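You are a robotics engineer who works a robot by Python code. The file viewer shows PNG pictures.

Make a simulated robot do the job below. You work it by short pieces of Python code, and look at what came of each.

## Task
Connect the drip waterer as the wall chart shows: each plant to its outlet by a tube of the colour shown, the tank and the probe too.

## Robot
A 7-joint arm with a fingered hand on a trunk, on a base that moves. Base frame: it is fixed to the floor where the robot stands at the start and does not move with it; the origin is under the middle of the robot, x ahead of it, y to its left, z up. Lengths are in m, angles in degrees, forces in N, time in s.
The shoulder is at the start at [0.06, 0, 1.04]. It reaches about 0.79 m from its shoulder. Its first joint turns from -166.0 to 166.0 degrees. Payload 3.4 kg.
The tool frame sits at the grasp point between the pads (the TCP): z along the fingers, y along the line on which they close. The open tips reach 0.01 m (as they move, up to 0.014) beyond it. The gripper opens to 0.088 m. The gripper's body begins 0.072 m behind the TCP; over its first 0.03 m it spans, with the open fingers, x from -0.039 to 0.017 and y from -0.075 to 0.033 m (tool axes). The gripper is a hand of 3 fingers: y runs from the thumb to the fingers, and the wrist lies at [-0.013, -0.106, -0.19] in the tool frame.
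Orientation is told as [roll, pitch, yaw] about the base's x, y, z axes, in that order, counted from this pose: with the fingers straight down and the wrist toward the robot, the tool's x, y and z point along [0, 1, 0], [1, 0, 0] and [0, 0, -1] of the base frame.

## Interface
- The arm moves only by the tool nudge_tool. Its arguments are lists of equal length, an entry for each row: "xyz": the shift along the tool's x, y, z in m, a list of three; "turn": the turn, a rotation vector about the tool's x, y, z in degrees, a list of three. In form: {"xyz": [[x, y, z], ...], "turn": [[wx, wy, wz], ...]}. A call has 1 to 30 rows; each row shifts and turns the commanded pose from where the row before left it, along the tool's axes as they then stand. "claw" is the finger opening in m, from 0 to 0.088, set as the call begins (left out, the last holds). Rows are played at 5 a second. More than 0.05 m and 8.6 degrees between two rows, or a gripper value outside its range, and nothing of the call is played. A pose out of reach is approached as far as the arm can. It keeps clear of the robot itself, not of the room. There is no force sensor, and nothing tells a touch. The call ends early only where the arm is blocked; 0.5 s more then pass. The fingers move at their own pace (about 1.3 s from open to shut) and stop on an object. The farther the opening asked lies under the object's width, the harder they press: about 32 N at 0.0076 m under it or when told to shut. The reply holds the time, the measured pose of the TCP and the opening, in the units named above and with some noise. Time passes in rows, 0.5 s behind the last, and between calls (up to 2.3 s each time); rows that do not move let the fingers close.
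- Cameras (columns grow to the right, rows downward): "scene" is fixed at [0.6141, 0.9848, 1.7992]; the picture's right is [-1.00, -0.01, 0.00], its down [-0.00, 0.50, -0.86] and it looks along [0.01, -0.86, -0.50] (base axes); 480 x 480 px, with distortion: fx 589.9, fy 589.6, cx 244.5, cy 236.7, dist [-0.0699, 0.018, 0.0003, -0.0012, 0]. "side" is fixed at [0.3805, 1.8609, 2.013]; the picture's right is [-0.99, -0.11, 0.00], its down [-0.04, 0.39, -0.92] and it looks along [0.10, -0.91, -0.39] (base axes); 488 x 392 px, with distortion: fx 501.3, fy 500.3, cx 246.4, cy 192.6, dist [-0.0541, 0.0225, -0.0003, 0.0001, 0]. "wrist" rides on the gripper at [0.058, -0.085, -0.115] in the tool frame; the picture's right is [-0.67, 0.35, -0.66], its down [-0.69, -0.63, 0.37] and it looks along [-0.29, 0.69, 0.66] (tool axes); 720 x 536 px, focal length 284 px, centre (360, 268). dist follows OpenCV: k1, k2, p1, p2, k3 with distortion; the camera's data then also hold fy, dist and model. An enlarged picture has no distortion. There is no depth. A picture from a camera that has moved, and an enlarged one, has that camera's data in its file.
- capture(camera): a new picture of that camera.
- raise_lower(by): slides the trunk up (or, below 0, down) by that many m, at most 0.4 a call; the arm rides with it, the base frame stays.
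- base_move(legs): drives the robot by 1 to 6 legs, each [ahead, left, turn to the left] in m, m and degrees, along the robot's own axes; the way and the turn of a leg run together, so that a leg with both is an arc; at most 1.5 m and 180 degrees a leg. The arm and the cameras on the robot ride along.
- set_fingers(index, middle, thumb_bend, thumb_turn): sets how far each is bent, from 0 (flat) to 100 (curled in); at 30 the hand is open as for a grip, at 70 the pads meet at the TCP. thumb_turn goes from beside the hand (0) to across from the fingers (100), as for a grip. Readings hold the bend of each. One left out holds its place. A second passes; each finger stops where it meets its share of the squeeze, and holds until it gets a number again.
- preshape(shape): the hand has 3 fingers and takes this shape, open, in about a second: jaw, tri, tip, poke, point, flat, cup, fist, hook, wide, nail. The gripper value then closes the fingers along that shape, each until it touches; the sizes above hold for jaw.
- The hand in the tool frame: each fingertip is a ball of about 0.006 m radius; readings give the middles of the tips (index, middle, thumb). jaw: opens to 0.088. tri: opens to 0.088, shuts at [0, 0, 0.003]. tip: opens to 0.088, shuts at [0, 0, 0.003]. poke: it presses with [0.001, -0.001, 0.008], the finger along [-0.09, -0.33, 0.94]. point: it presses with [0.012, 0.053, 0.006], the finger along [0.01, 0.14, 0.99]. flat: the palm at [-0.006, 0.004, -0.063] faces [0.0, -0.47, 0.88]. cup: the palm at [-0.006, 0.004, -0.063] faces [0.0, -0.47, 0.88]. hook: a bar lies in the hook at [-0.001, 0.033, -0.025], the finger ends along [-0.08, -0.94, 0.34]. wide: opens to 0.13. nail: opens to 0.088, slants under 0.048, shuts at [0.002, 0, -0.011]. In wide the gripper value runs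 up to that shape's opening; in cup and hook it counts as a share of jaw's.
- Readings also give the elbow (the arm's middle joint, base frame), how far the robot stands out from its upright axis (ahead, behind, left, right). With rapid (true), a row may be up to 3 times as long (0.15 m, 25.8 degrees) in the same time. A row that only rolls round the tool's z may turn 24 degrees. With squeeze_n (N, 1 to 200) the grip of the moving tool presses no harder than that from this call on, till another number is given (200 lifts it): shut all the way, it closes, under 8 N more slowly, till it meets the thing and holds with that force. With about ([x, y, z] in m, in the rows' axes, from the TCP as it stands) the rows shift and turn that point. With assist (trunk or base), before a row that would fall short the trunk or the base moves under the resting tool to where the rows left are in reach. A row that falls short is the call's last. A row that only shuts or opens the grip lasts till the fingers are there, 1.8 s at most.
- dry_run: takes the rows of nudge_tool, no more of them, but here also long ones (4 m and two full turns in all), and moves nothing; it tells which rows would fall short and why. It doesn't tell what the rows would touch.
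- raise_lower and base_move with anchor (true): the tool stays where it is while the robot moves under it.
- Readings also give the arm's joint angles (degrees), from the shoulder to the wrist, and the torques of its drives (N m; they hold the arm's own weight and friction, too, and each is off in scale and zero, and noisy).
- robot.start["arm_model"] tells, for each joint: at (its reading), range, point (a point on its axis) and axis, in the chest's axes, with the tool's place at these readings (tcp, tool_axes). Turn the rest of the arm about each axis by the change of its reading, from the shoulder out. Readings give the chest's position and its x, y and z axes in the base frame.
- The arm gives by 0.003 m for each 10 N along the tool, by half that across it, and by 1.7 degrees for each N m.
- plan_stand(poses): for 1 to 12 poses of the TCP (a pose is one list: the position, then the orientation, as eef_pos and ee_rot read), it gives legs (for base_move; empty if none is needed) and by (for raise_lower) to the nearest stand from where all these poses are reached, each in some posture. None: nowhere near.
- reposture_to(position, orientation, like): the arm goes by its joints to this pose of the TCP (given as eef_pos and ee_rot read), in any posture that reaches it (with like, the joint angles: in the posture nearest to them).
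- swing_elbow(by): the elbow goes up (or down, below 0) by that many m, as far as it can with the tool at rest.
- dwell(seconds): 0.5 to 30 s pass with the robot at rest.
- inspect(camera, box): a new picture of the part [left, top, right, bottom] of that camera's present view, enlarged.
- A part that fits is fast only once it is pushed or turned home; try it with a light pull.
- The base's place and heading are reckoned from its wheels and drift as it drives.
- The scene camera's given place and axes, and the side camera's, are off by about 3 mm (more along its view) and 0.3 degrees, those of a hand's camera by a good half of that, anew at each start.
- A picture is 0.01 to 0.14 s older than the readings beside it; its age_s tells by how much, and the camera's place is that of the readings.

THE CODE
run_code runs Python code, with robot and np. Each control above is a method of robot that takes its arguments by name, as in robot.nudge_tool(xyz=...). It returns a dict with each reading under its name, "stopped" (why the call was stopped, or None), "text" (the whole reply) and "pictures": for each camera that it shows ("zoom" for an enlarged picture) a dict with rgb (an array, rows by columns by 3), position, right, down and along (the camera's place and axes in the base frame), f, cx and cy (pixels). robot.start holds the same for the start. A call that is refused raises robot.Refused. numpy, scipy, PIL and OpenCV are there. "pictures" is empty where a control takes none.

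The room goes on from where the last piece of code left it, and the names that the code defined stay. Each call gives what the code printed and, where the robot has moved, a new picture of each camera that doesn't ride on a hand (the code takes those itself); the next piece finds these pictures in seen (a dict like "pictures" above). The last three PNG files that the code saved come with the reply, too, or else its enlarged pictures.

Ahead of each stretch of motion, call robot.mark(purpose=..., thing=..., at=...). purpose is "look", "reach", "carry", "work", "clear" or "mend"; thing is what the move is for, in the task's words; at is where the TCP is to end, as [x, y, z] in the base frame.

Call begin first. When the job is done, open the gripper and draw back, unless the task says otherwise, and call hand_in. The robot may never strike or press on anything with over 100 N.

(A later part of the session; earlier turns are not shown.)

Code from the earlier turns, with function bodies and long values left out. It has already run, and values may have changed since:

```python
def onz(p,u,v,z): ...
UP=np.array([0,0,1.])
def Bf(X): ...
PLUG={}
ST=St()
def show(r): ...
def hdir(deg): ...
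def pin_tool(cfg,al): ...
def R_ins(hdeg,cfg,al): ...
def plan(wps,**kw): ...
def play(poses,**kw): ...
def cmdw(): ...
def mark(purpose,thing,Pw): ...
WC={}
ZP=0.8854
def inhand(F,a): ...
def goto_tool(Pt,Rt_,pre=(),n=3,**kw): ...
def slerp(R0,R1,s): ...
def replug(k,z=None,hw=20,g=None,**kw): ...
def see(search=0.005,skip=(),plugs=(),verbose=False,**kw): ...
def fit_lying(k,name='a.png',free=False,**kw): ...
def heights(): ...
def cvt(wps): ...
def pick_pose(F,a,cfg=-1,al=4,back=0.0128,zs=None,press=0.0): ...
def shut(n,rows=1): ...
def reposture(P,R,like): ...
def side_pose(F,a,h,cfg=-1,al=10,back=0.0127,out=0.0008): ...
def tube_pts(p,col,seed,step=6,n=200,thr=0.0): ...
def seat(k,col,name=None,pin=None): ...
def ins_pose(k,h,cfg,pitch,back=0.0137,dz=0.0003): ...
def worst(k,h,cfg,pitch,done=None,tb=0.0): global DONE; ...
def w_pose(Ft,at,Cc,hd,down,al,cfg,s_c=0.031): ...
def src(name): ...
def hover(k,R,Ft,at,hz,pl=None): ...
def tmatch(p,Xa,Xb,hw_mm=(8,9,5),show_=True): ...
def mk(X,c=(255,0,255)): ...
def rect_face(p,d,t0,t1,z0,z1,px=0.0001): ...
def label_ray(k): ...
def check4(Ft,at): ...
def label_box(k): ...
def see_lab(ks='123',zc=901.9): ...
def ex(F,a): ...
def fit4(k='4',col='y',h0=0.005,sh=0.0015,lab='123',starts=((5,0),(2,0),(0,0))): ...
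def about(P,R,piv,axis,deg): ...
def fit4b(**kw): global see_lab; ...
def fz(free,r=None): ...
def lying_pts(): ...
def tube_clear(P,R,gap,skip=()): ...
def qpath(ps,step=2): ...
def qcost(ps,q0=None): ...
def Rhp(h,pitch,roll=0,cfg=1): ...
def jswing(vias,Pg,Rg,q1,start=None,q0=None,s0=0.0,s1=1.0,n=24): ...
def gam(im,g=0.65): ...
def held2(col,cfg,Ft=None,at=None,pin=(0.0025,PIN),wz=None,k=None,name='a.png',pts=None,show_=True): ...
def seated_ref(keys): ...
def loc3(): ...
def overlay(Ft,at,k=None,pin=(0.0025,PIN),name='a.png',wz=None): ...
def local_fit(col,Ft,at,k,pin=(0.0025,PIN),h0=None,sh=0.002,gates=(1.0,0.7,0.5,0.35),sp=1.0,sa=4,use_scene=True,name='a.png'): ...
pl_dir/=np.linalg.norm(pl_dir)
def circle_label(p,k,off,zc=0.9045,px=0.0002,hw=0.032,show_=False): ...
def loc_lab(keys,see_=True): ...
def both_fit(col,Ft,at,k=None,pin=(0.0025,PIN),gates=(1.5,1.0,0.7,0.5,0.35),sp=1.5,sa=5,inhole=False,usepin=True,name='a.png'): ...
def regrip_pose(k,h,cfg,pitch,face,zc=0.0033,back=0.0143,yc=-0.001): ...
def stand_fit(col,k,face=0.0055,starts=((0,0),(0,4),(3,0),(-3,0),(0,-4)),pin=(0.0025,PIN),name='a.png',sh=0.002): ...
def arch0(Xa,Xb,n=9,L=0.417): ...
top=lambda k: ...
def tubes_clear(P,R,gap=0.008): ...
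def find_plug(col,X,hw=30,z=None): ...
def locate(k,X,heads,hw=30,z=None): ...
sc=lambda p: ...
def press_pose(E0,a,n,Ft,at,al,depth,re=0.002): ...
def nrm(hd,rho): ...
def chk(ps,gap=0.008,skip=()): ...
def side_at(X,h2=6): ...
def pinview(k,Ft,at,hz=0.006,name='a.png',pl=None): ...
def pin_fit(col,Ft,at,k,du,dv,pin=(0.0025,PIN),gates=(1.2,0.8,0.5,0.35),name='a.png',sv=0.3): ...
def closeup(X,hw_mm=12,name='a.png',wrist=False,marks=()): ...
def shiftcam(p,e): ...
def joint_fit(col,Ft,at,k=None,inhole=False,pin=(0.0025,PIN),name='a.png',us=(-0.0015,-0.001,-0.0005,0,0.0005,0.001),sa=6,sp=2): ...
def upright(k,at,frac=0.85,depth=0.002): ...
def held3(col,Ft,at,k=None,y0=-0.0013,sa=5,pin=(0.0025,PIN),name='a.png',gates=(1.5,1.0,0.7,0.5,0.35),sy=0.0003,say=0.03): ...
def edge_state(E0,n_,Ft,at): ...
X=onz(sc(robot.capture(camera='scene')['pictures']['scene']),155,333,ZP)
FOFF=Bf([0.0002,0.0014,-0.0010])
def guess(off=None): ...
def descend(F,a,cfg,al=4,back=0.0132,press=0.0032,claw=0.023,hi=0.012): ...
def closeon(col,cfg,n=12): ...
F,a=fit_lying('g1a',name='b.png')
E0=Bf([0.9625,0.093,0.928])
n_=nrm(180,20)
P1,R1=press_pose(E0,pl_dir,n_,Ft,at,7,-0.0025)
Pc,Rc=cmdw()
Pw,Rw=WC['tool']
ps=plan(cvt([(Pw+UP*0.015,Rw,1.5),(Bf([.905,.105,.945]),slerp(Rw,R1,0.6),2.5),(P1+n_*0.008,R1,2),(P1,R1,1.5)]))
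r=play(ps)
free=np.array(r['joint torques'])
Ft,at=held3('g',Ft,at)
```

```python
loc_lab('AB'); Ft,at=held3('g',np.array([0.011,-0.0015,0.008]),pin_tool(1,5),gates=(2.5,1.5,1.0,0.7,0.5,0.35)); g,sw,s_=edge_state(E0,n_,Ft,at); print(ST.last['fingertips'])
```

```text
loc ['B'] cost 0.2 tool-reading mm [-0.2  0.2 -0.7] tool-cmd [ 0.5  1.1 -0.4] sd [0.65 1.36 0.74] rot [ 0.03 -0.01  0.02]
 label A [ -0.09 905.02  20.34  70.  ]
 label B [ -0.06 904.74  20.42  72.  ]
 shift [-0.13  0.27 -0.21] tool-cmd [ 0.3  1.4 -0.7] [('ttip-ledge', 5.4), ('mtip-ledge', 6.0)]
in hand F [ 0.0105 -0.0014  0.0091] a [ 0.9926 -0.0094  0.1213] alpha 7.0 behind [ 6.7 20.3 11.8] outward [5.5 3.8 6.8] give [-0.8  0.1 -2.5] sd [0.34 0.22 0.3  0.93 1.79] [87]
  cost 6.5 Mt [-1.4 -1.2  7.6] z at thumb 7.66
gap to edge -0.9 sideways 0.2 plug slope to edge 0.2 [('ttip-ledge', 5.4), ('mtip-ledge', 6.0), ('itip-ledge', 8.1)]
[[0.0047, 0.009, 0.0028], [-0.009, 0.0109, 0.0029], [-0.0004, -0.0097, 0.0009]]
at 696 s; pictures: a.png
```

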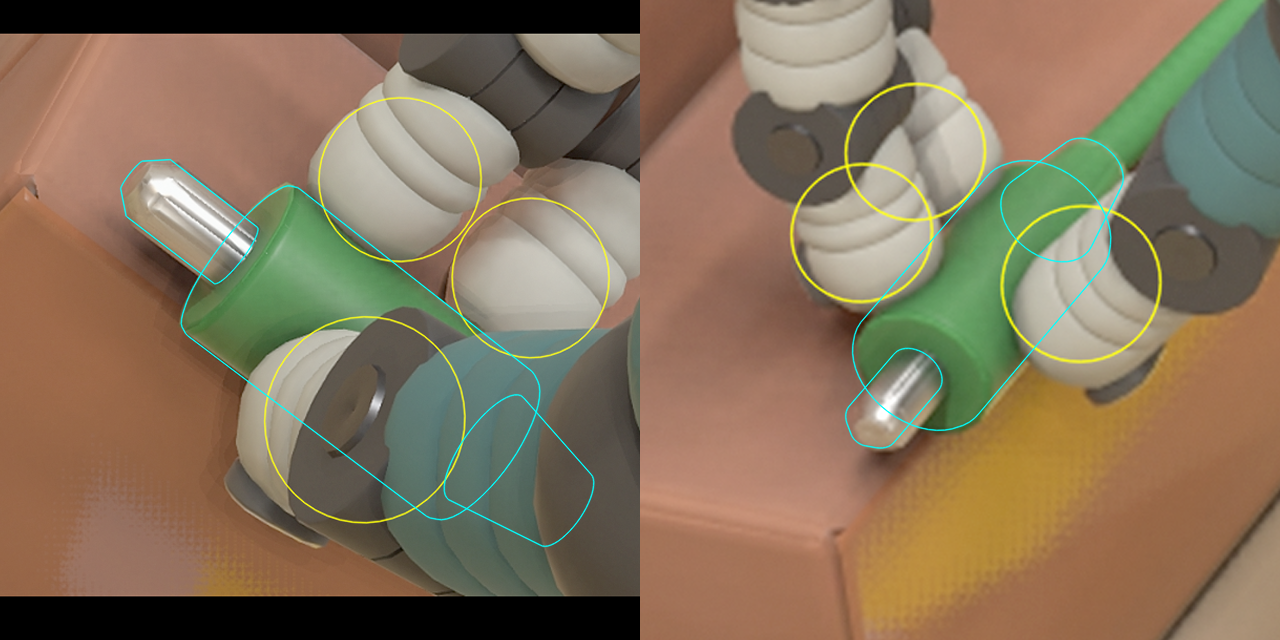

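```python
Pc,Rc=cmdw(); r=play(plan([(Pc-n_*0.001,Rc,2),(Pc-n_*0.005,Rc,4)]),claw=0.0,squeeze_n=2); print(fz(free))
loc_lab('AB'); Ft,at=held3('g',np.array([0.011,-0.0015,0.0055]),pin_tool(1,7),gates=(2.5,1.5,1.0,0.7,0.5,0.35)); g,sw,s_=edge_state(E0,n_,Ft,at)
```

```text
t 697.4 stopped None TCP(dtz) [0.9609 0.0938 0.9421] off cmd mm [0.9 1.6 3.2] deg [ 0.2 -0.2 -0.3] gap 0.0083
  q [-9.0, 53.5, -4.1, 59.5, 8.7, 9.6, 2.8] tq [-0.14, -8.3, 0.09, -2.99, -0.07, 0.67, -0.01] elbow [0.4976 0.0304 1.1711] tips [[0.0063, 0.0093, 0.0037], [-0.0096, 0.01, 0.003], [0.0, -0.0106, 0.0024]] [66.0, 66.0, 65.0, 100.0]
[4.8 0.5 5.4]
loc ['B'] cost 0.1 tool-reading mm [-0.8 -1.1 -0.2] tool-cmd [0.  0.5 3. ] sd [0.65 1.36 0.74] rot [-0.02  0.    0.03]
 label A [ -0.3  904.85  20.3   74.  ]
 label B [ -0.08 904.76  20.36  76.  ]
 shift [-0.43  0.78  0.08] tool-cmd [-0.4  1.3  3.1] [('ttip-ledge', 4.0), ('mtip-ledge', 5.0)]
in hand F [ 0.011  -0.0014  0.0086] a [ 0.9852 -0.0071  0.1714] alpha 9.9 behind [ 5.6 21.4 11.9] outward [4.  2.  4.2] give [-1.1 -1.1 -3.1] sd [0.34 0.22 0.29 0.99 1.8 ] [86]
  cost 5.6 Mt [-0.8 -1.3  6.5] z at thumb 6.49
gap to edge -1.0 sideways 0.8 plug slope to edge -2.7 [('ttip-ledge', 4.0), ('mtip-ledge', 5.0), ('itip-ledge', 7.1)]
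at 697 s; pictures: scene, side, a.png
```

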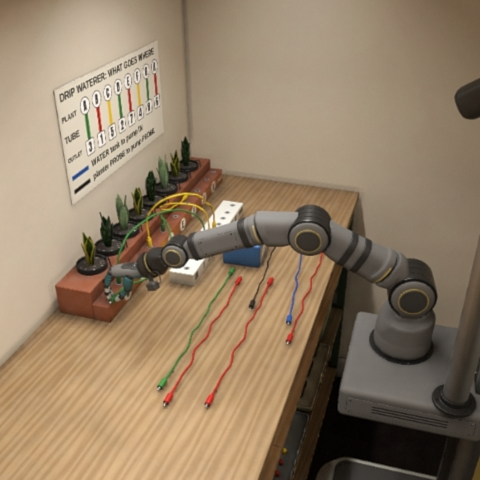

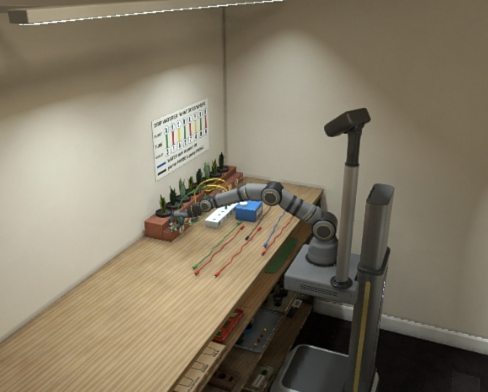

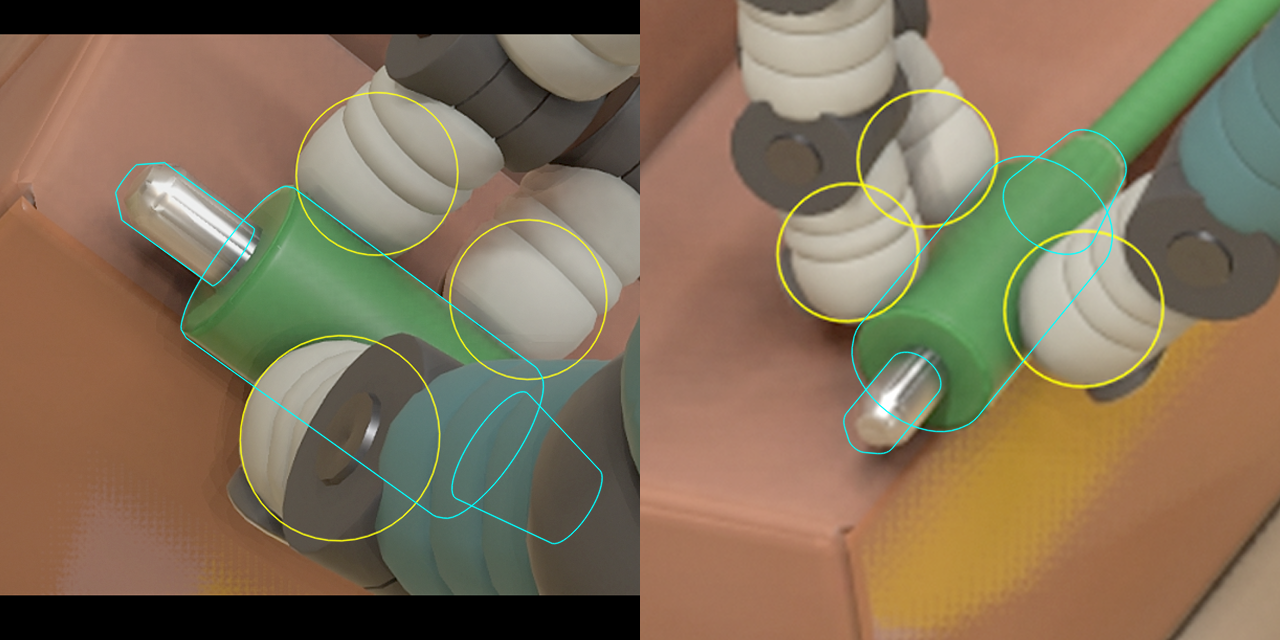

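```python
r=robot.nudge_tool(xyz=[[0,0,0]]*2,turn=[[0,0,0]]*2,claw=0.0122,squeeze_n=12); ST.last=r; show(r); print(fz(free))
loc_lab('AB'); Ft,at=held3('g',np.array([0.011,-0.0013,0.0055]),pin_tool(1,7),gates=(2.5,1.5,1.0,0.7,0.5,0.35),y0=-0.0007,sy=0.0006); g,sw,s_=edge_state(E0,n_,Ft,at)
```

```text
t 698.5 stopped None TCP(dtz) [0.9605 0.0932 0.9394] off cmd mm [0.5 1.  0.5] deg [ 0.3  0.2 -0.1] gap 0.0107
  q [-8.9, 53.9, -4.0, 59.5, 8.7, 9.6, 2.8] tq [0.32, -12.72, 0.24, -7.4, -0.01, -0.71, 0.04] elbow [0.4995 0.0293 1.1714] tips [[0.0056, 0.011, 0.0034], [-0.0097, 0.0113, 0.0031], [-0.0001, -0.0129, 0.002]] [64.0, 64.0, 64.0, 100.0]
[ 2.2  0.7 -0.9]
loc ['B'] cost 0.7 tool-reading mm [-0.6  0.1 -1.6] tool-cmd [-0.1  1.  -1.1] sd [0.65 1.36 0.73] rot [ 0.06 -0.01  0.04]
 label A [ -0.32 904.9   20.38  69.  ]
 label B [ -0.06 904.64  20.44  65.  ]
 shift [-0.2   0.46 -0.12] tool-cmd [-0.3  1.5 -1.2] [('mtip-ledge', 0.7), ('ttip-ledge', 2.7)]
in hand F [ 0.0106 -0.0006  0.0039] a [0.9994 0.0024 0.0333] alpha 1.9 behind [ 5.  20.3 10.8] outward [0.3 0.1 1.5] give [-0.8 -0.5 -1. ] sd [0.5  0.31 0.39 0.68 1.6 ] [114]
  cost 7.2 Mt [-1.3 -0.7  3.5] z at thumb 3.52
gap to edge -2.1 sideways 0.0 plug slope to edge 5.3 [('mtip-ledge', 0.7), ('ttip-ledge', 2.7), ('itip-ledge', 2.8)]
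at 698 s; pictures: scene, side, a.png
```

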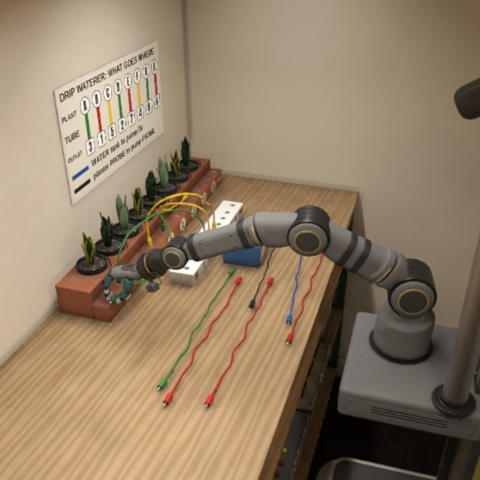

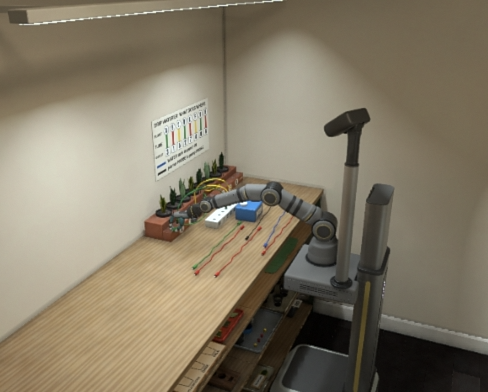

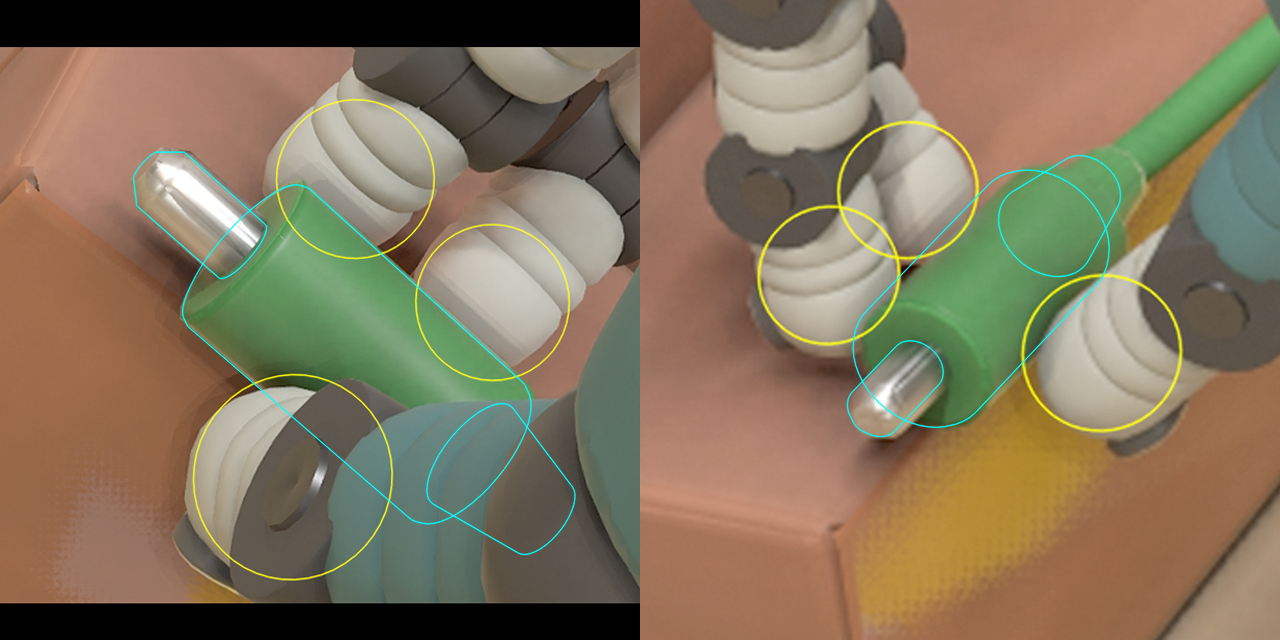

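```python
Pc,Rc=cmdw(); r=play(plan([(Pc-n_*0.0012,Rc,1)])); print(fz(free))
loc_lab('AB'); Ft,at=held3('g',Ft,pin_tool(1,4),y0=-0.0007,sy=0.0006); g,sw,s_=edge_state(E0,n_,Ft,at)
```

```text
t 699.4 stopped None TCP(dtz) [0.961  0.0934 0.9389] off cmd mm [0.5 1.2 1.1] deg [ 0.3  0.2 -0.1] gap 0.0117
  q [-8.9, 54.0, -4.1, 59.3, 8.7, 9.6, 2.8] tq [0.37, -12.1, 0.06, -7.55, 0.0, -0.61, 0.05] elbow [0.4995 0.0293 1.1714] tips [[0.0059, 0.0119, 0.0049], [-0.0097, 0.0113, 0.0031], [0.0006, -0.0119, 0.002]] [63.0, 64.0, 63.0, 100.0]
[ 1.9  0.7 -0.1]
loc ['B'] cost 0.3 tool-reading mm [-0.4  0.1 -1.7] tool-cmd [ 0.1  1.3 -0.6] sd [0.65 1.36 0.72] rot [ 0.04 -0.01  0.03]
 label A [ -0.35 904.85  20.36  74.  ]
 label B [  0.04 904.76  20.38  85.  ]
 shift [-0.44  0.76  0.08] tool-cmd [-0.4  2.  -0.5] [('mtip-ledge', 0.2), ('ttip-ledge', 2.3)]
in hand F [ 0.0111 -0.0009  0.0018] a [ 1.      0.0008 -0.0068] alpha -0.4 behind [ 5.2 20.8 10.5] outward [-3.1 -1.2 -0.1] give [ 0.6 -0.3 -2.3] sd [0.59 0.37 0.46 0.7  1.66] [73]
  cost 5.9 Mt [-0.9 -0.9  1.9] z at thumb 1.86
gap to edge -0.9 sideways -0.0 plug slope to edge 7.6 [('mtip-ledge', 0.2), ('ttip-ledge', 2.3), ('itip-ledge', 2.3)]
at 701 s; pictures: scene, side, a.png
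```

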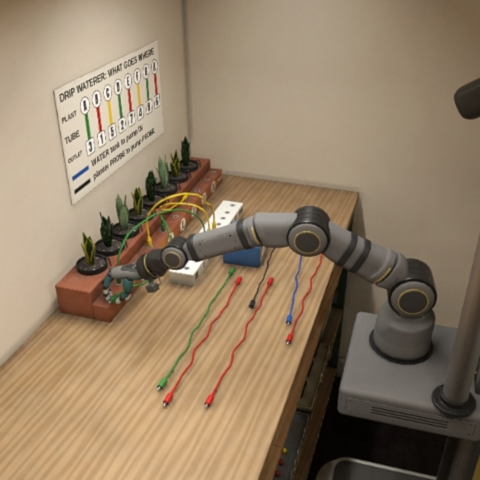

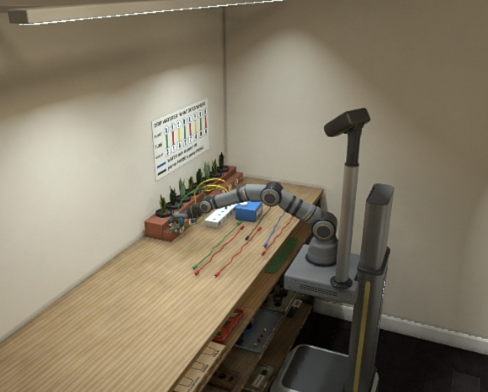

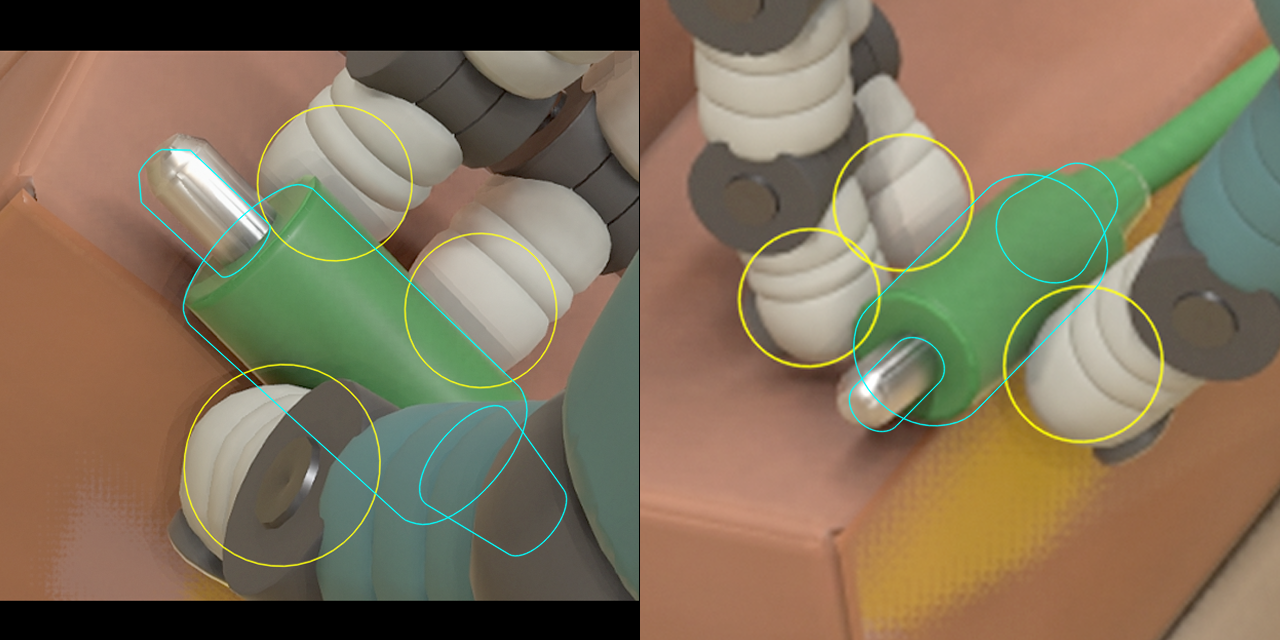

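```python
Pc,Rc=cmdw(); r=play(plan([(Pc+Bf([0.0037,0,0.0014]),Rc,2)])); print(fz(free)); r=shut(7); print(fz(free))
loc_lab('AB'); Ft,at=held3('g',np.array([0.011,-0.0013,0.003]),pin_tool(1,3),gates=(2.5,1.5,1.0,0.7,0.5,0.35),sa=8); g,sw,s_=edge_state(E0,n_,Ft,at)
```

```text
t 701.8 stopped None TCP(dtz) [0.966  0.0934 0.9394] off cmd mm [1.8 1.1 0.2] deg [ 0.3  0.2 -0.1] gap 0.012
  q [-9.0, 55.3, -4.3, 56.9, 8.7, 10.8, 3.0] tq [0.3, -12.38, -0.02, -7.69, 0.0, -0.69, 0.09] elbow [0.5025 0.0294 1.1642] tips [[0.0049, 0.0117, 0.004], [-0.0097, 0.0113, 0.0031], [0.0006, -0.0119, 0.002]] [64.0, 64.0, 63.0, 100.0]
[ 1.7  0.6 -0.5]
t 702.7 stopped None TCP(dtz) [0.9661 0.0933 0.9396] off cmd mm [2.  1.1 0.4] deg [ 0.3  0.2 -0.1] gap 0.0075
  q [-9.0, 55.3, -4.3, 56.8, 8.7, 10.8, 3.0] tq [0.2, -12.5, 0.18, -7.14, 0.04, -0.88, 0.08] elbow [0.5018 0.0301 1.1628] tips [[0.0049, 0.0077, 0.003], [-0.0096, 0.0067, 0.0039], [-0.0001, -0.0144, 0.0043]] [68.0, 69.0, 64.0, 100.0]
[ 0.2  0.2 -0.1]
loc ['B'] cost 0.1 tool-reading mm [-0.8 -0.  -1.1] tool-cmd [ 1.2  1.1 -0.6] sd [0.63 1.37 0.73] rot [-0.03  0.    0.02]
 label A [ -0.31 904.96  20.34  78.  ]
 label B [ -0.04 904.78  20.38  85.  ]
 shift [-0.38  0.71 -0.03] tool-cmd [ 0.8  1.8 -0.7] [('ttip-ledge', -2.2), ('mtip-ledge', 1.5)]
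in hand F [ 0.0102 -0.0012  0.001 ] a [ 0.9904  0.0081 -0.1379] alpha -7.9 behind [ 5.5 20.  10.8] outward [-1.3 -0.2 -1.9] give [-3.5 -4.5 -0. ] sd [0.33 0.24 0.27 0.49 1.36] [82]
  cost 5.6 Mt [-1.7 -1.3  2.6] z at thumb 2.54
gap to edge -2.3 sideways 4.5 plug slope to edge 14.9 [('ttip-ledge', -2.2), ('mtip-ledge', 1.5), ('itip-ledge', 3.6)]
at 703 s; pictures: scene, side, a.png
```

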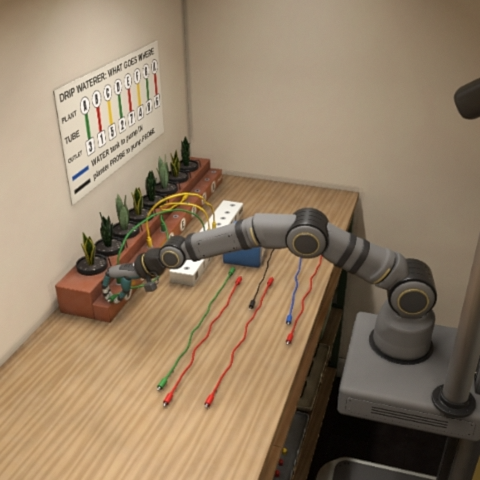

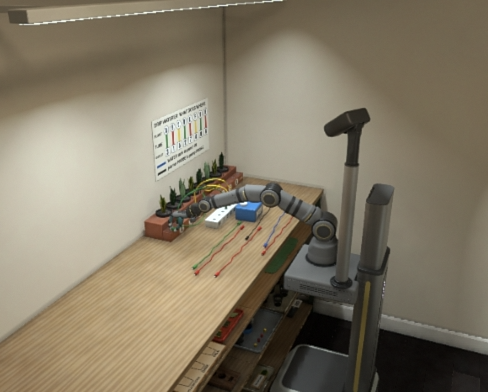

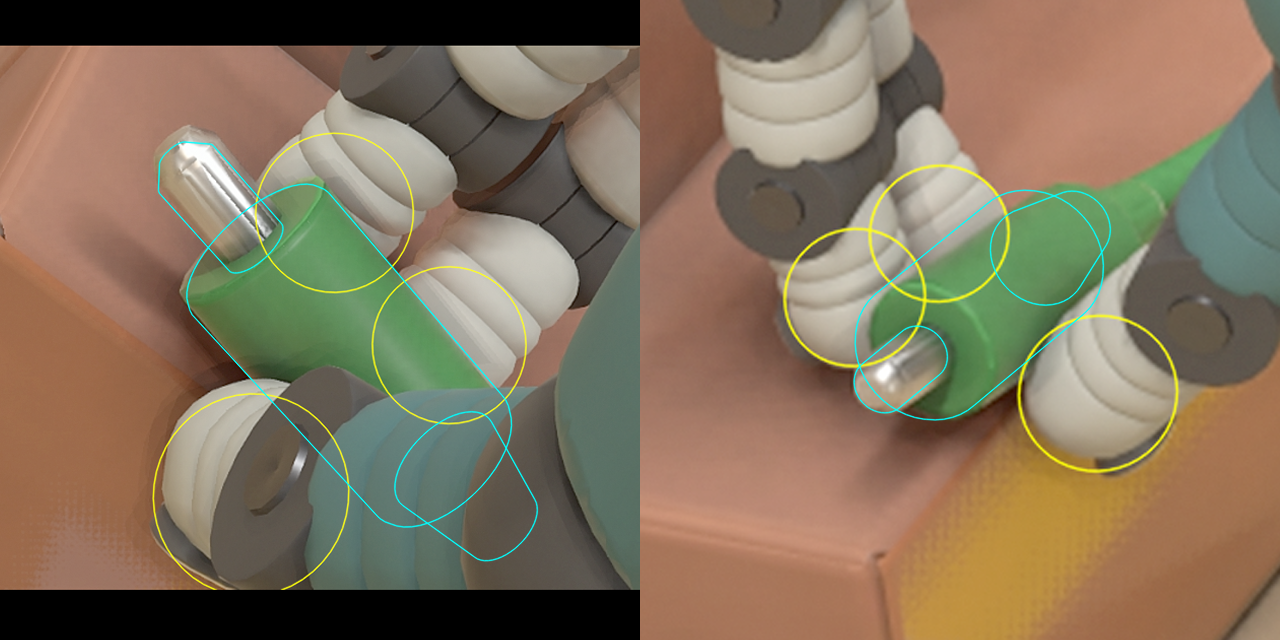

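```python
Pk,Rk=pick_pose(Bf([0.878,0.125,ZP]),hdir(100),cfg=1,al=6,back=0.0132,press=0.002); Pcmd=Pk-FOFF
mark('mend','green tube plug: set down and grip anew',Pk)
Pc,Rc=cmdw()
r=play(plan([(Pc+Bf([-0.004,0,0.003]),Rc,1.5),(Pc+Bf([-0.012,0,0.012]),Rc,1.5),(Bf([.91,.108,.945]),slerp(Rc,Rk,0.5),1.5),(Pcmd+UP*0.015,Rk,2),(Pcmd,Rk,2)]),claw=0.0,squeeze_n=9)
guess(FOFF+UP*0.001); Ft,at=held3('g',Ft,at,gates=(2.5,1.5,1.0,0.7,0.5,0.35),sa=8)
```

```text
t 705.2 stopped None TCP(dtz) [0.8816 0.1144 0.8907] off cmd mm [1.8 2.2 1.3] deg [-0.  -0.1 -0.3] gap 0.0074
  q [-4.6, 49.4, 4.8, 67.8, 7.5, 25.2, -7.0] tq [0.64, -11.0, 0.81, -6.63, 0.01, -0.49, -0.01] elbow [0.491  0.0165 1.1853] tips [[0.0047, 0.0066, 0.0028], [-0.0083, 0.0058, 0.0032], [0.0001, -0.0126, 0.0011]] [70.0, 69.0, 64.0, 100.0]
loc [] cost 0 tool-reading mm [-1.1 -1.4 -0. ] tool-cmd [0.7 0.8 1.3] sd [1. 1. 1.] rot [0. 0. 0.]
in hand F [ 0.0102 -0.0017 -0.0012] a [ 0.9806 -0.0301 -0.1939] alpha -11.2 behind [ 6.4 19.2 10. ] outward [-2.9 -0.8 -0.3] give [-3.9 -5.6 -2.1] sd [0.26 0.19 0.36 0.67 1.28] [83]
  cost 6.7 Mt [-1.6 -1.3  1.1] z at thumb 0.98
at 705 s; pictures: scene, side, a.png
```

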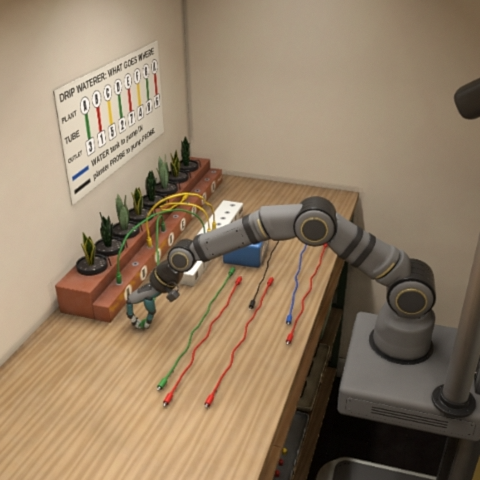

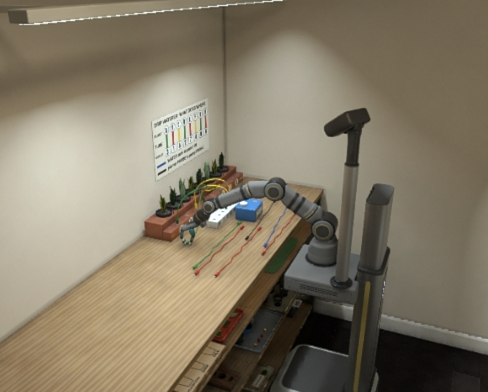

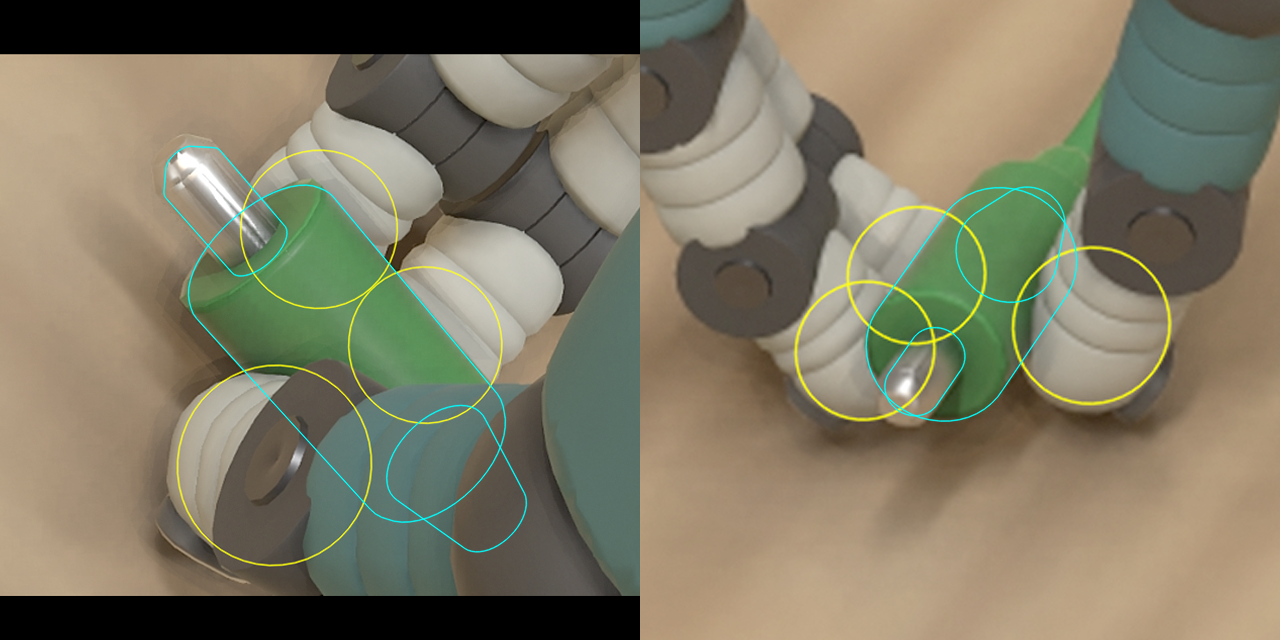

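```python
r=robot.nudge_tool(xyz=[[0,0,0]]*2,turn=[[0,0,0]]*2,claw=0.021,squeeze_n=12); ST.last=r; show(r)
locate('g1a',Bf([0.88,0.116,ZP]),[85,100,115],hw=12); guess(Bf([0.0007,0.0014,0.0008])); print(heights())
F,a=fit_lying('g1a'); print(np.round(inhand(F,a)[0]*1000,1),np.round(inhand(F,a)[1],3))
```

```text
t 707.0 stopped None TCP(dtz) [0.8817 0.1139 0.8903] off cmd mm [2.  1.7 0.9] deg [-0.1  0.1 -0.4] gap 0.0199
  q [-4.6, 49.5, 4.8, 67.8, 7.5, 25.2, -7.0] tq [0.19, -12.08, 0.81, -6.77, 0.03, -0.37, 0.06] elbow [0.491  0.0165 1.1853] tips [[0.0059, 0.0137, 0.0016], [-0.0085, 0.0158, 0.0024], [0.0001, -0.0071, 0.0002]] [65.0, 62.0, 64.0, 100.0]
g1a [0.8752 0.1315 0.8854] yaw 114.8 pitch 0.2 [91] 10.3
loc [] cost 0 tool-reading mm [-1.3 -0.4  0.4] tool-cmd [0.6 1.3 1.3] sd [1. 1. 1.] rot [0. 0. 0.]
[10.6  8.3 11. ]
g1a moved mm [ 1.7 -1.3 -0. ] deg 0.3 [79] 2.7
[16.2 -0.9  6.5] [ 0.96  -0.262  0.099]
at 707 s; pictures: scene, side, a.png
```

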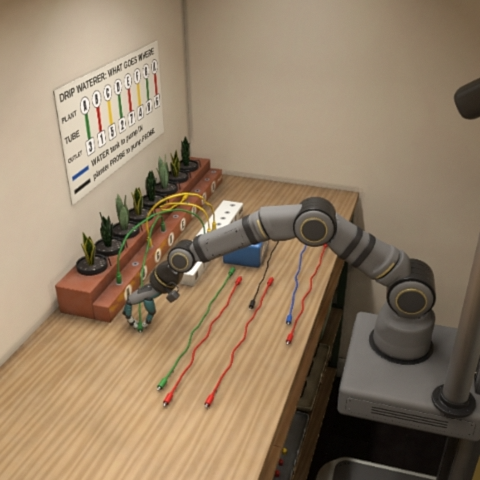

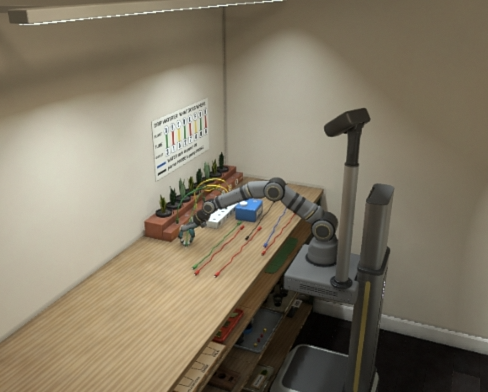

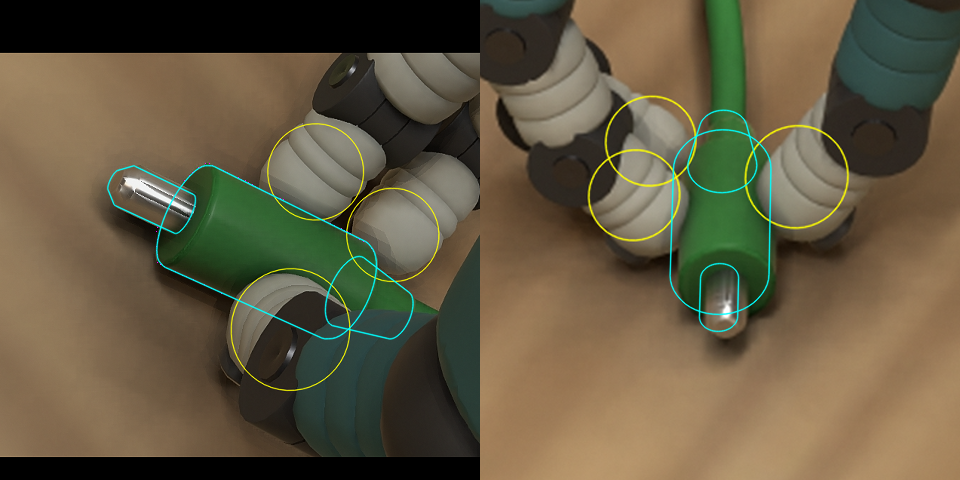

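```python
Pk,Rk=pick_pose(F,a,cfg=1,al=5,back=0.0132)
Pw,Rw=WC['tool']; Pc,Rc=cmdw(); WC['tool']=(Pc+FOFF,Rc)
r=goto_tool(Pk+UP*0.005,Rk,pre=[(Pc+FOFF+UP*0.006,Rc,2)],n=3,claw=0.025); free=np.array(r['joint torques'])
replug('g1a'); guess(); F,a=fit_lying('g1a'); print(np.round(inhand(F,a)[0]*1000,1),np.round(inhand(F,a)[1],3))
```

```text
t 709.1 stopped None TCP(dtz) [0.8828 0.1197 0.8968] off cmd mm [1.4 1.4 0.4] deg [ 0.1 -0.  -0. ] gap 0.0262
  q [3.1, 53.8, 16.1, 60.3, 7.9, 33.0, -25.8] tq [0.37, -11.98, 1.66, -6.91, 0.13, -0.28, 0.0] elbow [ 0.5006 -0.0069  1.1713] tips [[0.0069, 0.017, 0.0035], [-0.0083, 0.019, 0.0032], [0.0004, -0.0188, 0.0021]] [60.0, 59.0, 58.0, 100.0]
g1a [0.8738 0.1306 0.8855] yaw 114.7 pitch 0.3 [116] 18.2
loc [] cost 0 tool-reading mm [-0.3 -1.   0.1] tool-cmd [1.  0.5 0.6] sd [1. 1. 1.] rot [0. 0. 0.]
g1a moved mm [ 0.4 -1.6 -0.2] deg 0.8 [86] 3.3
[10.6 -3.1 11.1] [0.995 0.008 0.095]
at 709 s; pictures: scene, side, a.png
```

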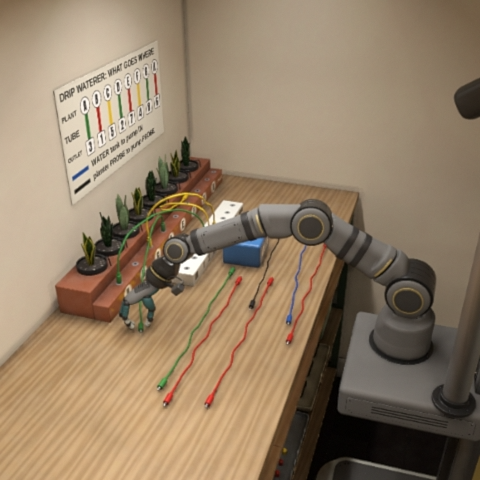

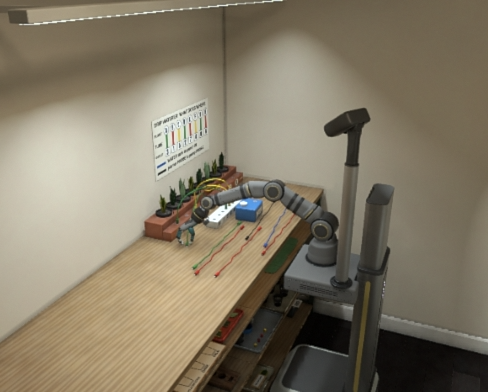

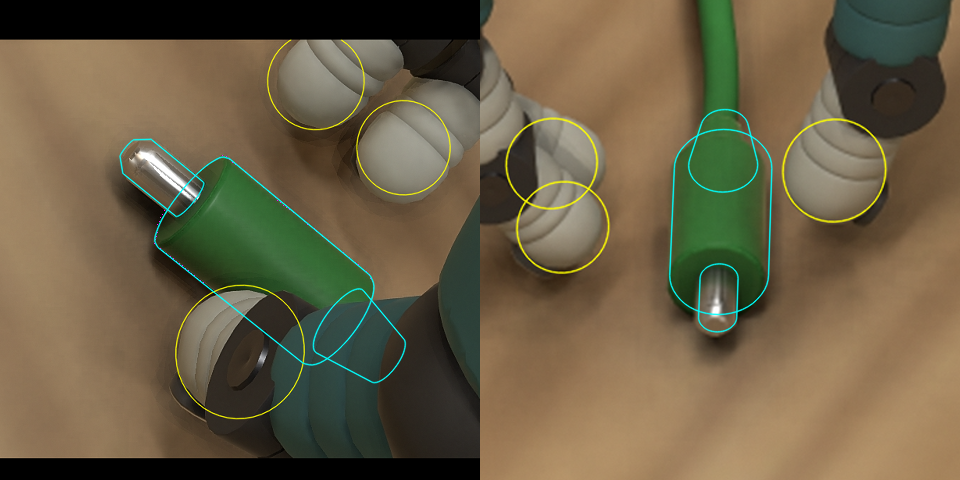

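```python
Pk,Rk=pick_pose(F,a,cfg=1,al=5,back=0.0135,press=0.0034); Pk=Pk+Rk[:,1]*0.0007
mark('reach','green tube, other plug (for outlet 2)',Pk)
r=goto_tool(Pk,Rk,pre=[(Pk+UP*0.006,Rk,1.5)],n=2.5,claw=0.018,squeeze_n=12); print(fz(free))
Ft,at=closeon('g',1,n=13)
```

```text
t 710.8 stopped None TCP(dtz) [0.8793 0.1185 0.8905] off cmd mm [-0.1  1.4  2.5] deg [ 0.1 -0.1 -0.3] gap 0.0187
  q [3.3, 53.6, 16.1, 62.1, 8.0, 31.2, -25.7] tq [-0.01, -10.44, 1.3, -4.66, 0.01, 0.27, 0.08] elbow [ 0.5035 -0.0086  1.1731] tips [[0.0048, 0.0147, 0.0023], [-0.0083, 0.0138, 0.0026], [-0.0001, -0.0145, 0.0024]] [62.0, 63.0, 62.0, 100.0]
[ 1.7 -0.2  2.5]
t 711.7 stopped None TCP(dtz) [0.8794 0.119  0.8906] off cmd mm [0.1 1.9 2.6] deg [ 0.1 -0.1 -0.3] gap 0.0111
  q [3.2, 53.6, 16.1, 62.0, 8.0, 31.3, -25.7] tq [0.44, -9.87, 1.09, -4.53, -0.04, 0.12, 0.02] elbow [ 0.5035 -0.0086  1.1731] tips [[0.0048, 0.0117, 0.0044], [-0.0089, 0.0113, 0.0034], [-0.0001, -0.0119, 0.0019]] [65.0, 66.0, 64.0, 100.0]
t 712.3 stopped None TCP(dtz) [0.8794 0.119  0.8902] off cmd mm [-0.   1.9  2.2] deg [ 0.1 -0.1 -0.2] gap 0.0114
  q [3.3, 53.6, 16.1, 62.1, 8.0, 31.2, -25.7] tq [0.35, -10.26, 1.33, -5.08, -0.02, 0.2, 0.05] elbow [ 0.5035 -0.0086  1.1731] tips [[0.0055, 0.01, 0.0028], [-0.0093, 0.0099, 0.0023], [0.0003, -0.0104, 0.0016]] [67.0, 67.0, 65.0, 100.0]
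loc [] cost 0 tool-reading mm [-0.5 -1.  -0.5] tool-cmd [-0.5  0.8  1.7] sd [1. 1. 1.] rot [0. 0. 0.]
in hand F [ 0.0116 -0.0014  0.0027] a [ 0.9993 -0.0138  0.0346] alpha 2.0 behind [ 6.3 21.1 11.3] outward [-0.3 -0.3  0.7] give [-1.2 -1.5 -4.1] sd [0.3  0.12 0.37 0.94 1.67] [102]
  cost 7.5 Mt [-0.3 -1.3  2.3] z at thumb 2.26
at 712 s; pictures: scene, side, a.png
```

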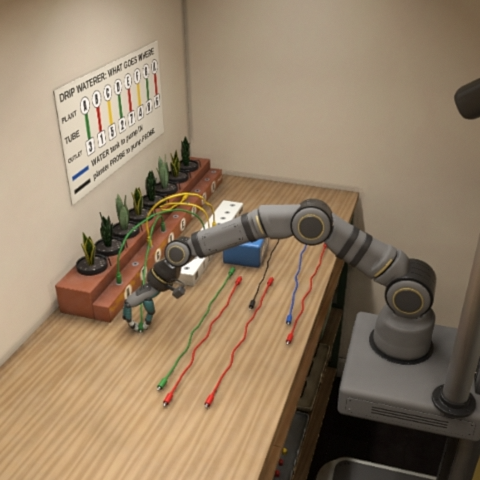

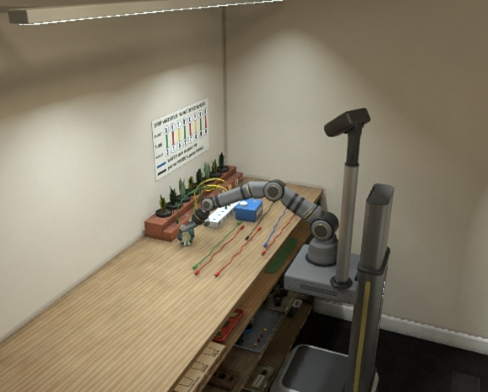

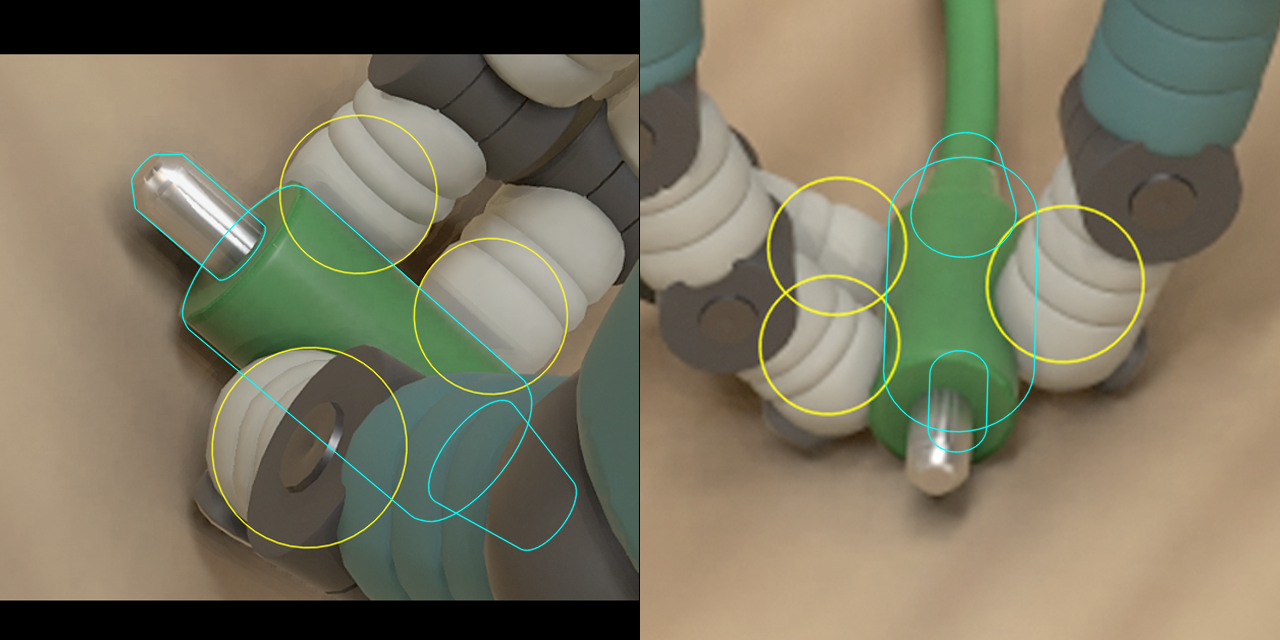

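```python
def ymid():
    t=np.array(ST.last['fingertips']); return -0.0013+0.6*((t[0,1]+t[1,1])/4+t[2,1]/2+0.0007)
Pc,Rc=cmdw(); WC['tool']=(Pc+FOFF,Rc); Pw,Rw=WC['tool']
R2=R_ins(-95,1,8); P2=hover('2',R2,np.array([0.0116,-0.0013,0.004]),pin_tool(1,5),0.010)
q1=[-9,55,-15,77,-98,55,50]
wq=jswing([(0.1,Pw+Bf([0,-0.008,0.028])),(0.5,Bf([.862,-.04,.965])),(0.85,Bf([.848,-.17,.968]))],P2,R2,q1,s0=0.1,s1=0.8,n=20)
mark('carry','green tube plug to pump outlet 2',P2)
wq=cvt([(w[0],w[1],0.9) for w in wq]); chk(plan(wq)[2:])
r=play(plan(wq[:5]))
guess(); Ft,at=held3('g',Ft+[0,0,0.001],at,y0=ymid(),gates=(2.5,1.5,1.0,0.7,0.5,0.35))
```

```text
qcost (np.float64(6.8605517396239435), np.float64(339.0245435949354), np.float64(30.124479320370646), 4.270226640773244e-05, [-35, 73, -60, 77, -56, 30, 43])
sim (18, [('cam-table', 16.2), ('index-pump', 21.0), ('itip-pump', 21.1), ('thumb-pump', 24.2), ('mtip-table', 31.5)], [-35, 73, -60, 77, -56, 30, 43], 0.0)
tubes {'g3': ('ttip', 29.0), 'y2': ('mtip', 66.6), 'y1': ('mid', 84.7), 'g1': ('mtip', 14.9)}
t 714.1 stopped None TCP(dtz) [0.8747 0.0534 0.9358] off cmd mm [2.  0.8 1.1] deg [ 0.   0.  -0.1] gap 0.0015
  q [-5.7, 44.6, 0.5, 65.4, -4.8, 36.0, -15.1] tq [-0.13, -11.62, 0.29, -7.42, -0.09, -0.33, 0.11] elbow [0.4779 0.0173 1.2071] tips [[0.0048, 0.0069, 0.0041], [-0.0096, 0.0066, 0.0037], [0.0004, -0.0076, 0.0026]] [69.0, 69.0, 70.0, 100.0]
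loc ['B'] cost 0.5 tool-reading mm [-0.9 -0.1 -1.6] tool-cmd [ 1.   0.6 -0.5] sd [0.9  1.22 0.74] rot [0.06 0.03 0.02]
in hand F [ 0.0138 -0.0015  0.008 ] a [ 0.9757 -0.0276  0.2175] alpha 12.6 behind [ 9.9 24.  14.1] outward [ 1.9 -0.9  2.4] give [-4.2 -5.  -6.4] sd [0.27 0.39 0.51 1.98 2.01] [36]
  cost 6.8 Mt [ 2.1 -1.1  5.4] z at thumb 4.72
at 714 s; pictures: scene, side, a.png
```

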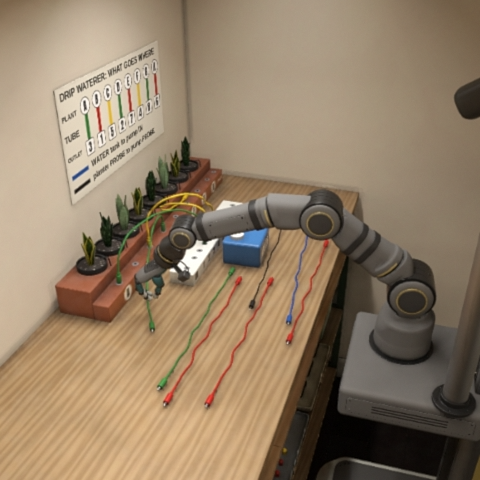

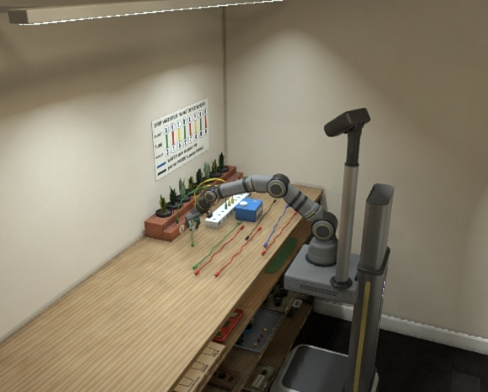

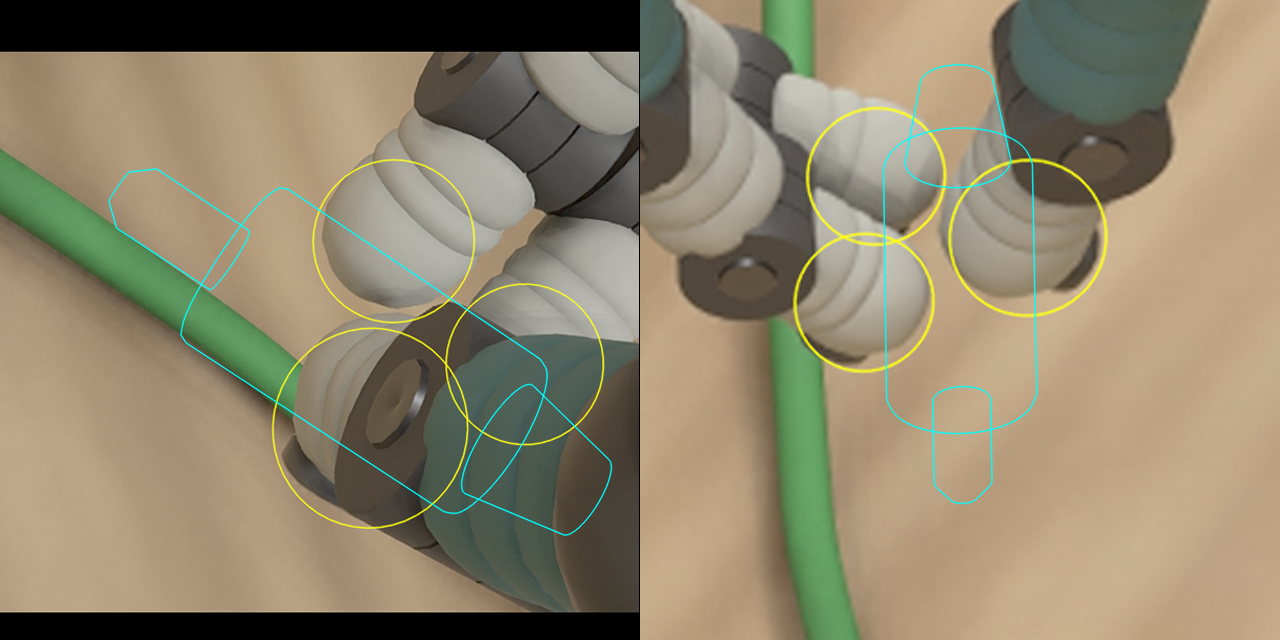

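```python
X=onz(sc(robot.capture(camera='scene')['pictures']['scene']),152,326,ZP); im=locate('g1a',X,[100,115,130,145],hw=18)
F,a=PLUG['g1a']; Pk,Rk=pick_pose(F,a,cfg=1,al=5,back=0.0130)
mark('mend','green tube plug: pick it up again',Pk)
Pc,Rc=cmdw(); WC['tool']=(Pc+FOFF,Rc)
r=goto_tool(Pk+UP*0.010,Rk,pre=[(Pk+UP*0.025-a*0.02,Rk,3)],n=2,claw=0.026,squeeze_n=12); free=np.array(r['joint torques'])
replug('g1a'); guess(); F,a=fit_lying('g1a'); print(np.round(inhand(F,a)[0]*1000,1),np.round(inhand(F,a)[1],3))
```

```text
g1a [0.8485 0.1202 0.8854] yaw 118.6 pitch 0.2 [114] 17.9
t 716.0 stopped None TCP(dtz) [0.856  0.1103 0.9014] off cmd mm [2.3 1.4 0. ] deg [-0.   0.1 -0.4] gap 0.0242
  q [8.3, 47.9, 20.1, 70.8, 10.2, 31.1, -32.9] tq [0.14, -11.08, 2.1, -6.36, 0.13, -0.41, 0.05] elbow [ 0.4833 -0.0223  1.1966] tips [[0.0047, 0.0184, 0.0043], [-0.0093, 0.0181, 0.0035], [-0.0008, -0.0197, 0.0033]] [58.0, 59.0, 58.0, 100.0]
g1a [0.8483 0.1203 0.8854] yaw 118.5 pitch 0.1 [114] 21.2
loc [] cost 0 tool-reading mm [-1.  -1.4 -0.5] tool-cmd [ 1.3  0.  -0.4] sd [1. 1. 1.] rot [0. 0. 0.]
g1a moved mm [ 0.2 -0.7 -0.2] deg 1.2 [97] 3.9
[ 9.3 -0.4 16. ] [0.995 0.012 0.097]
at 716 s; pictures: scene, side, a.png
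```

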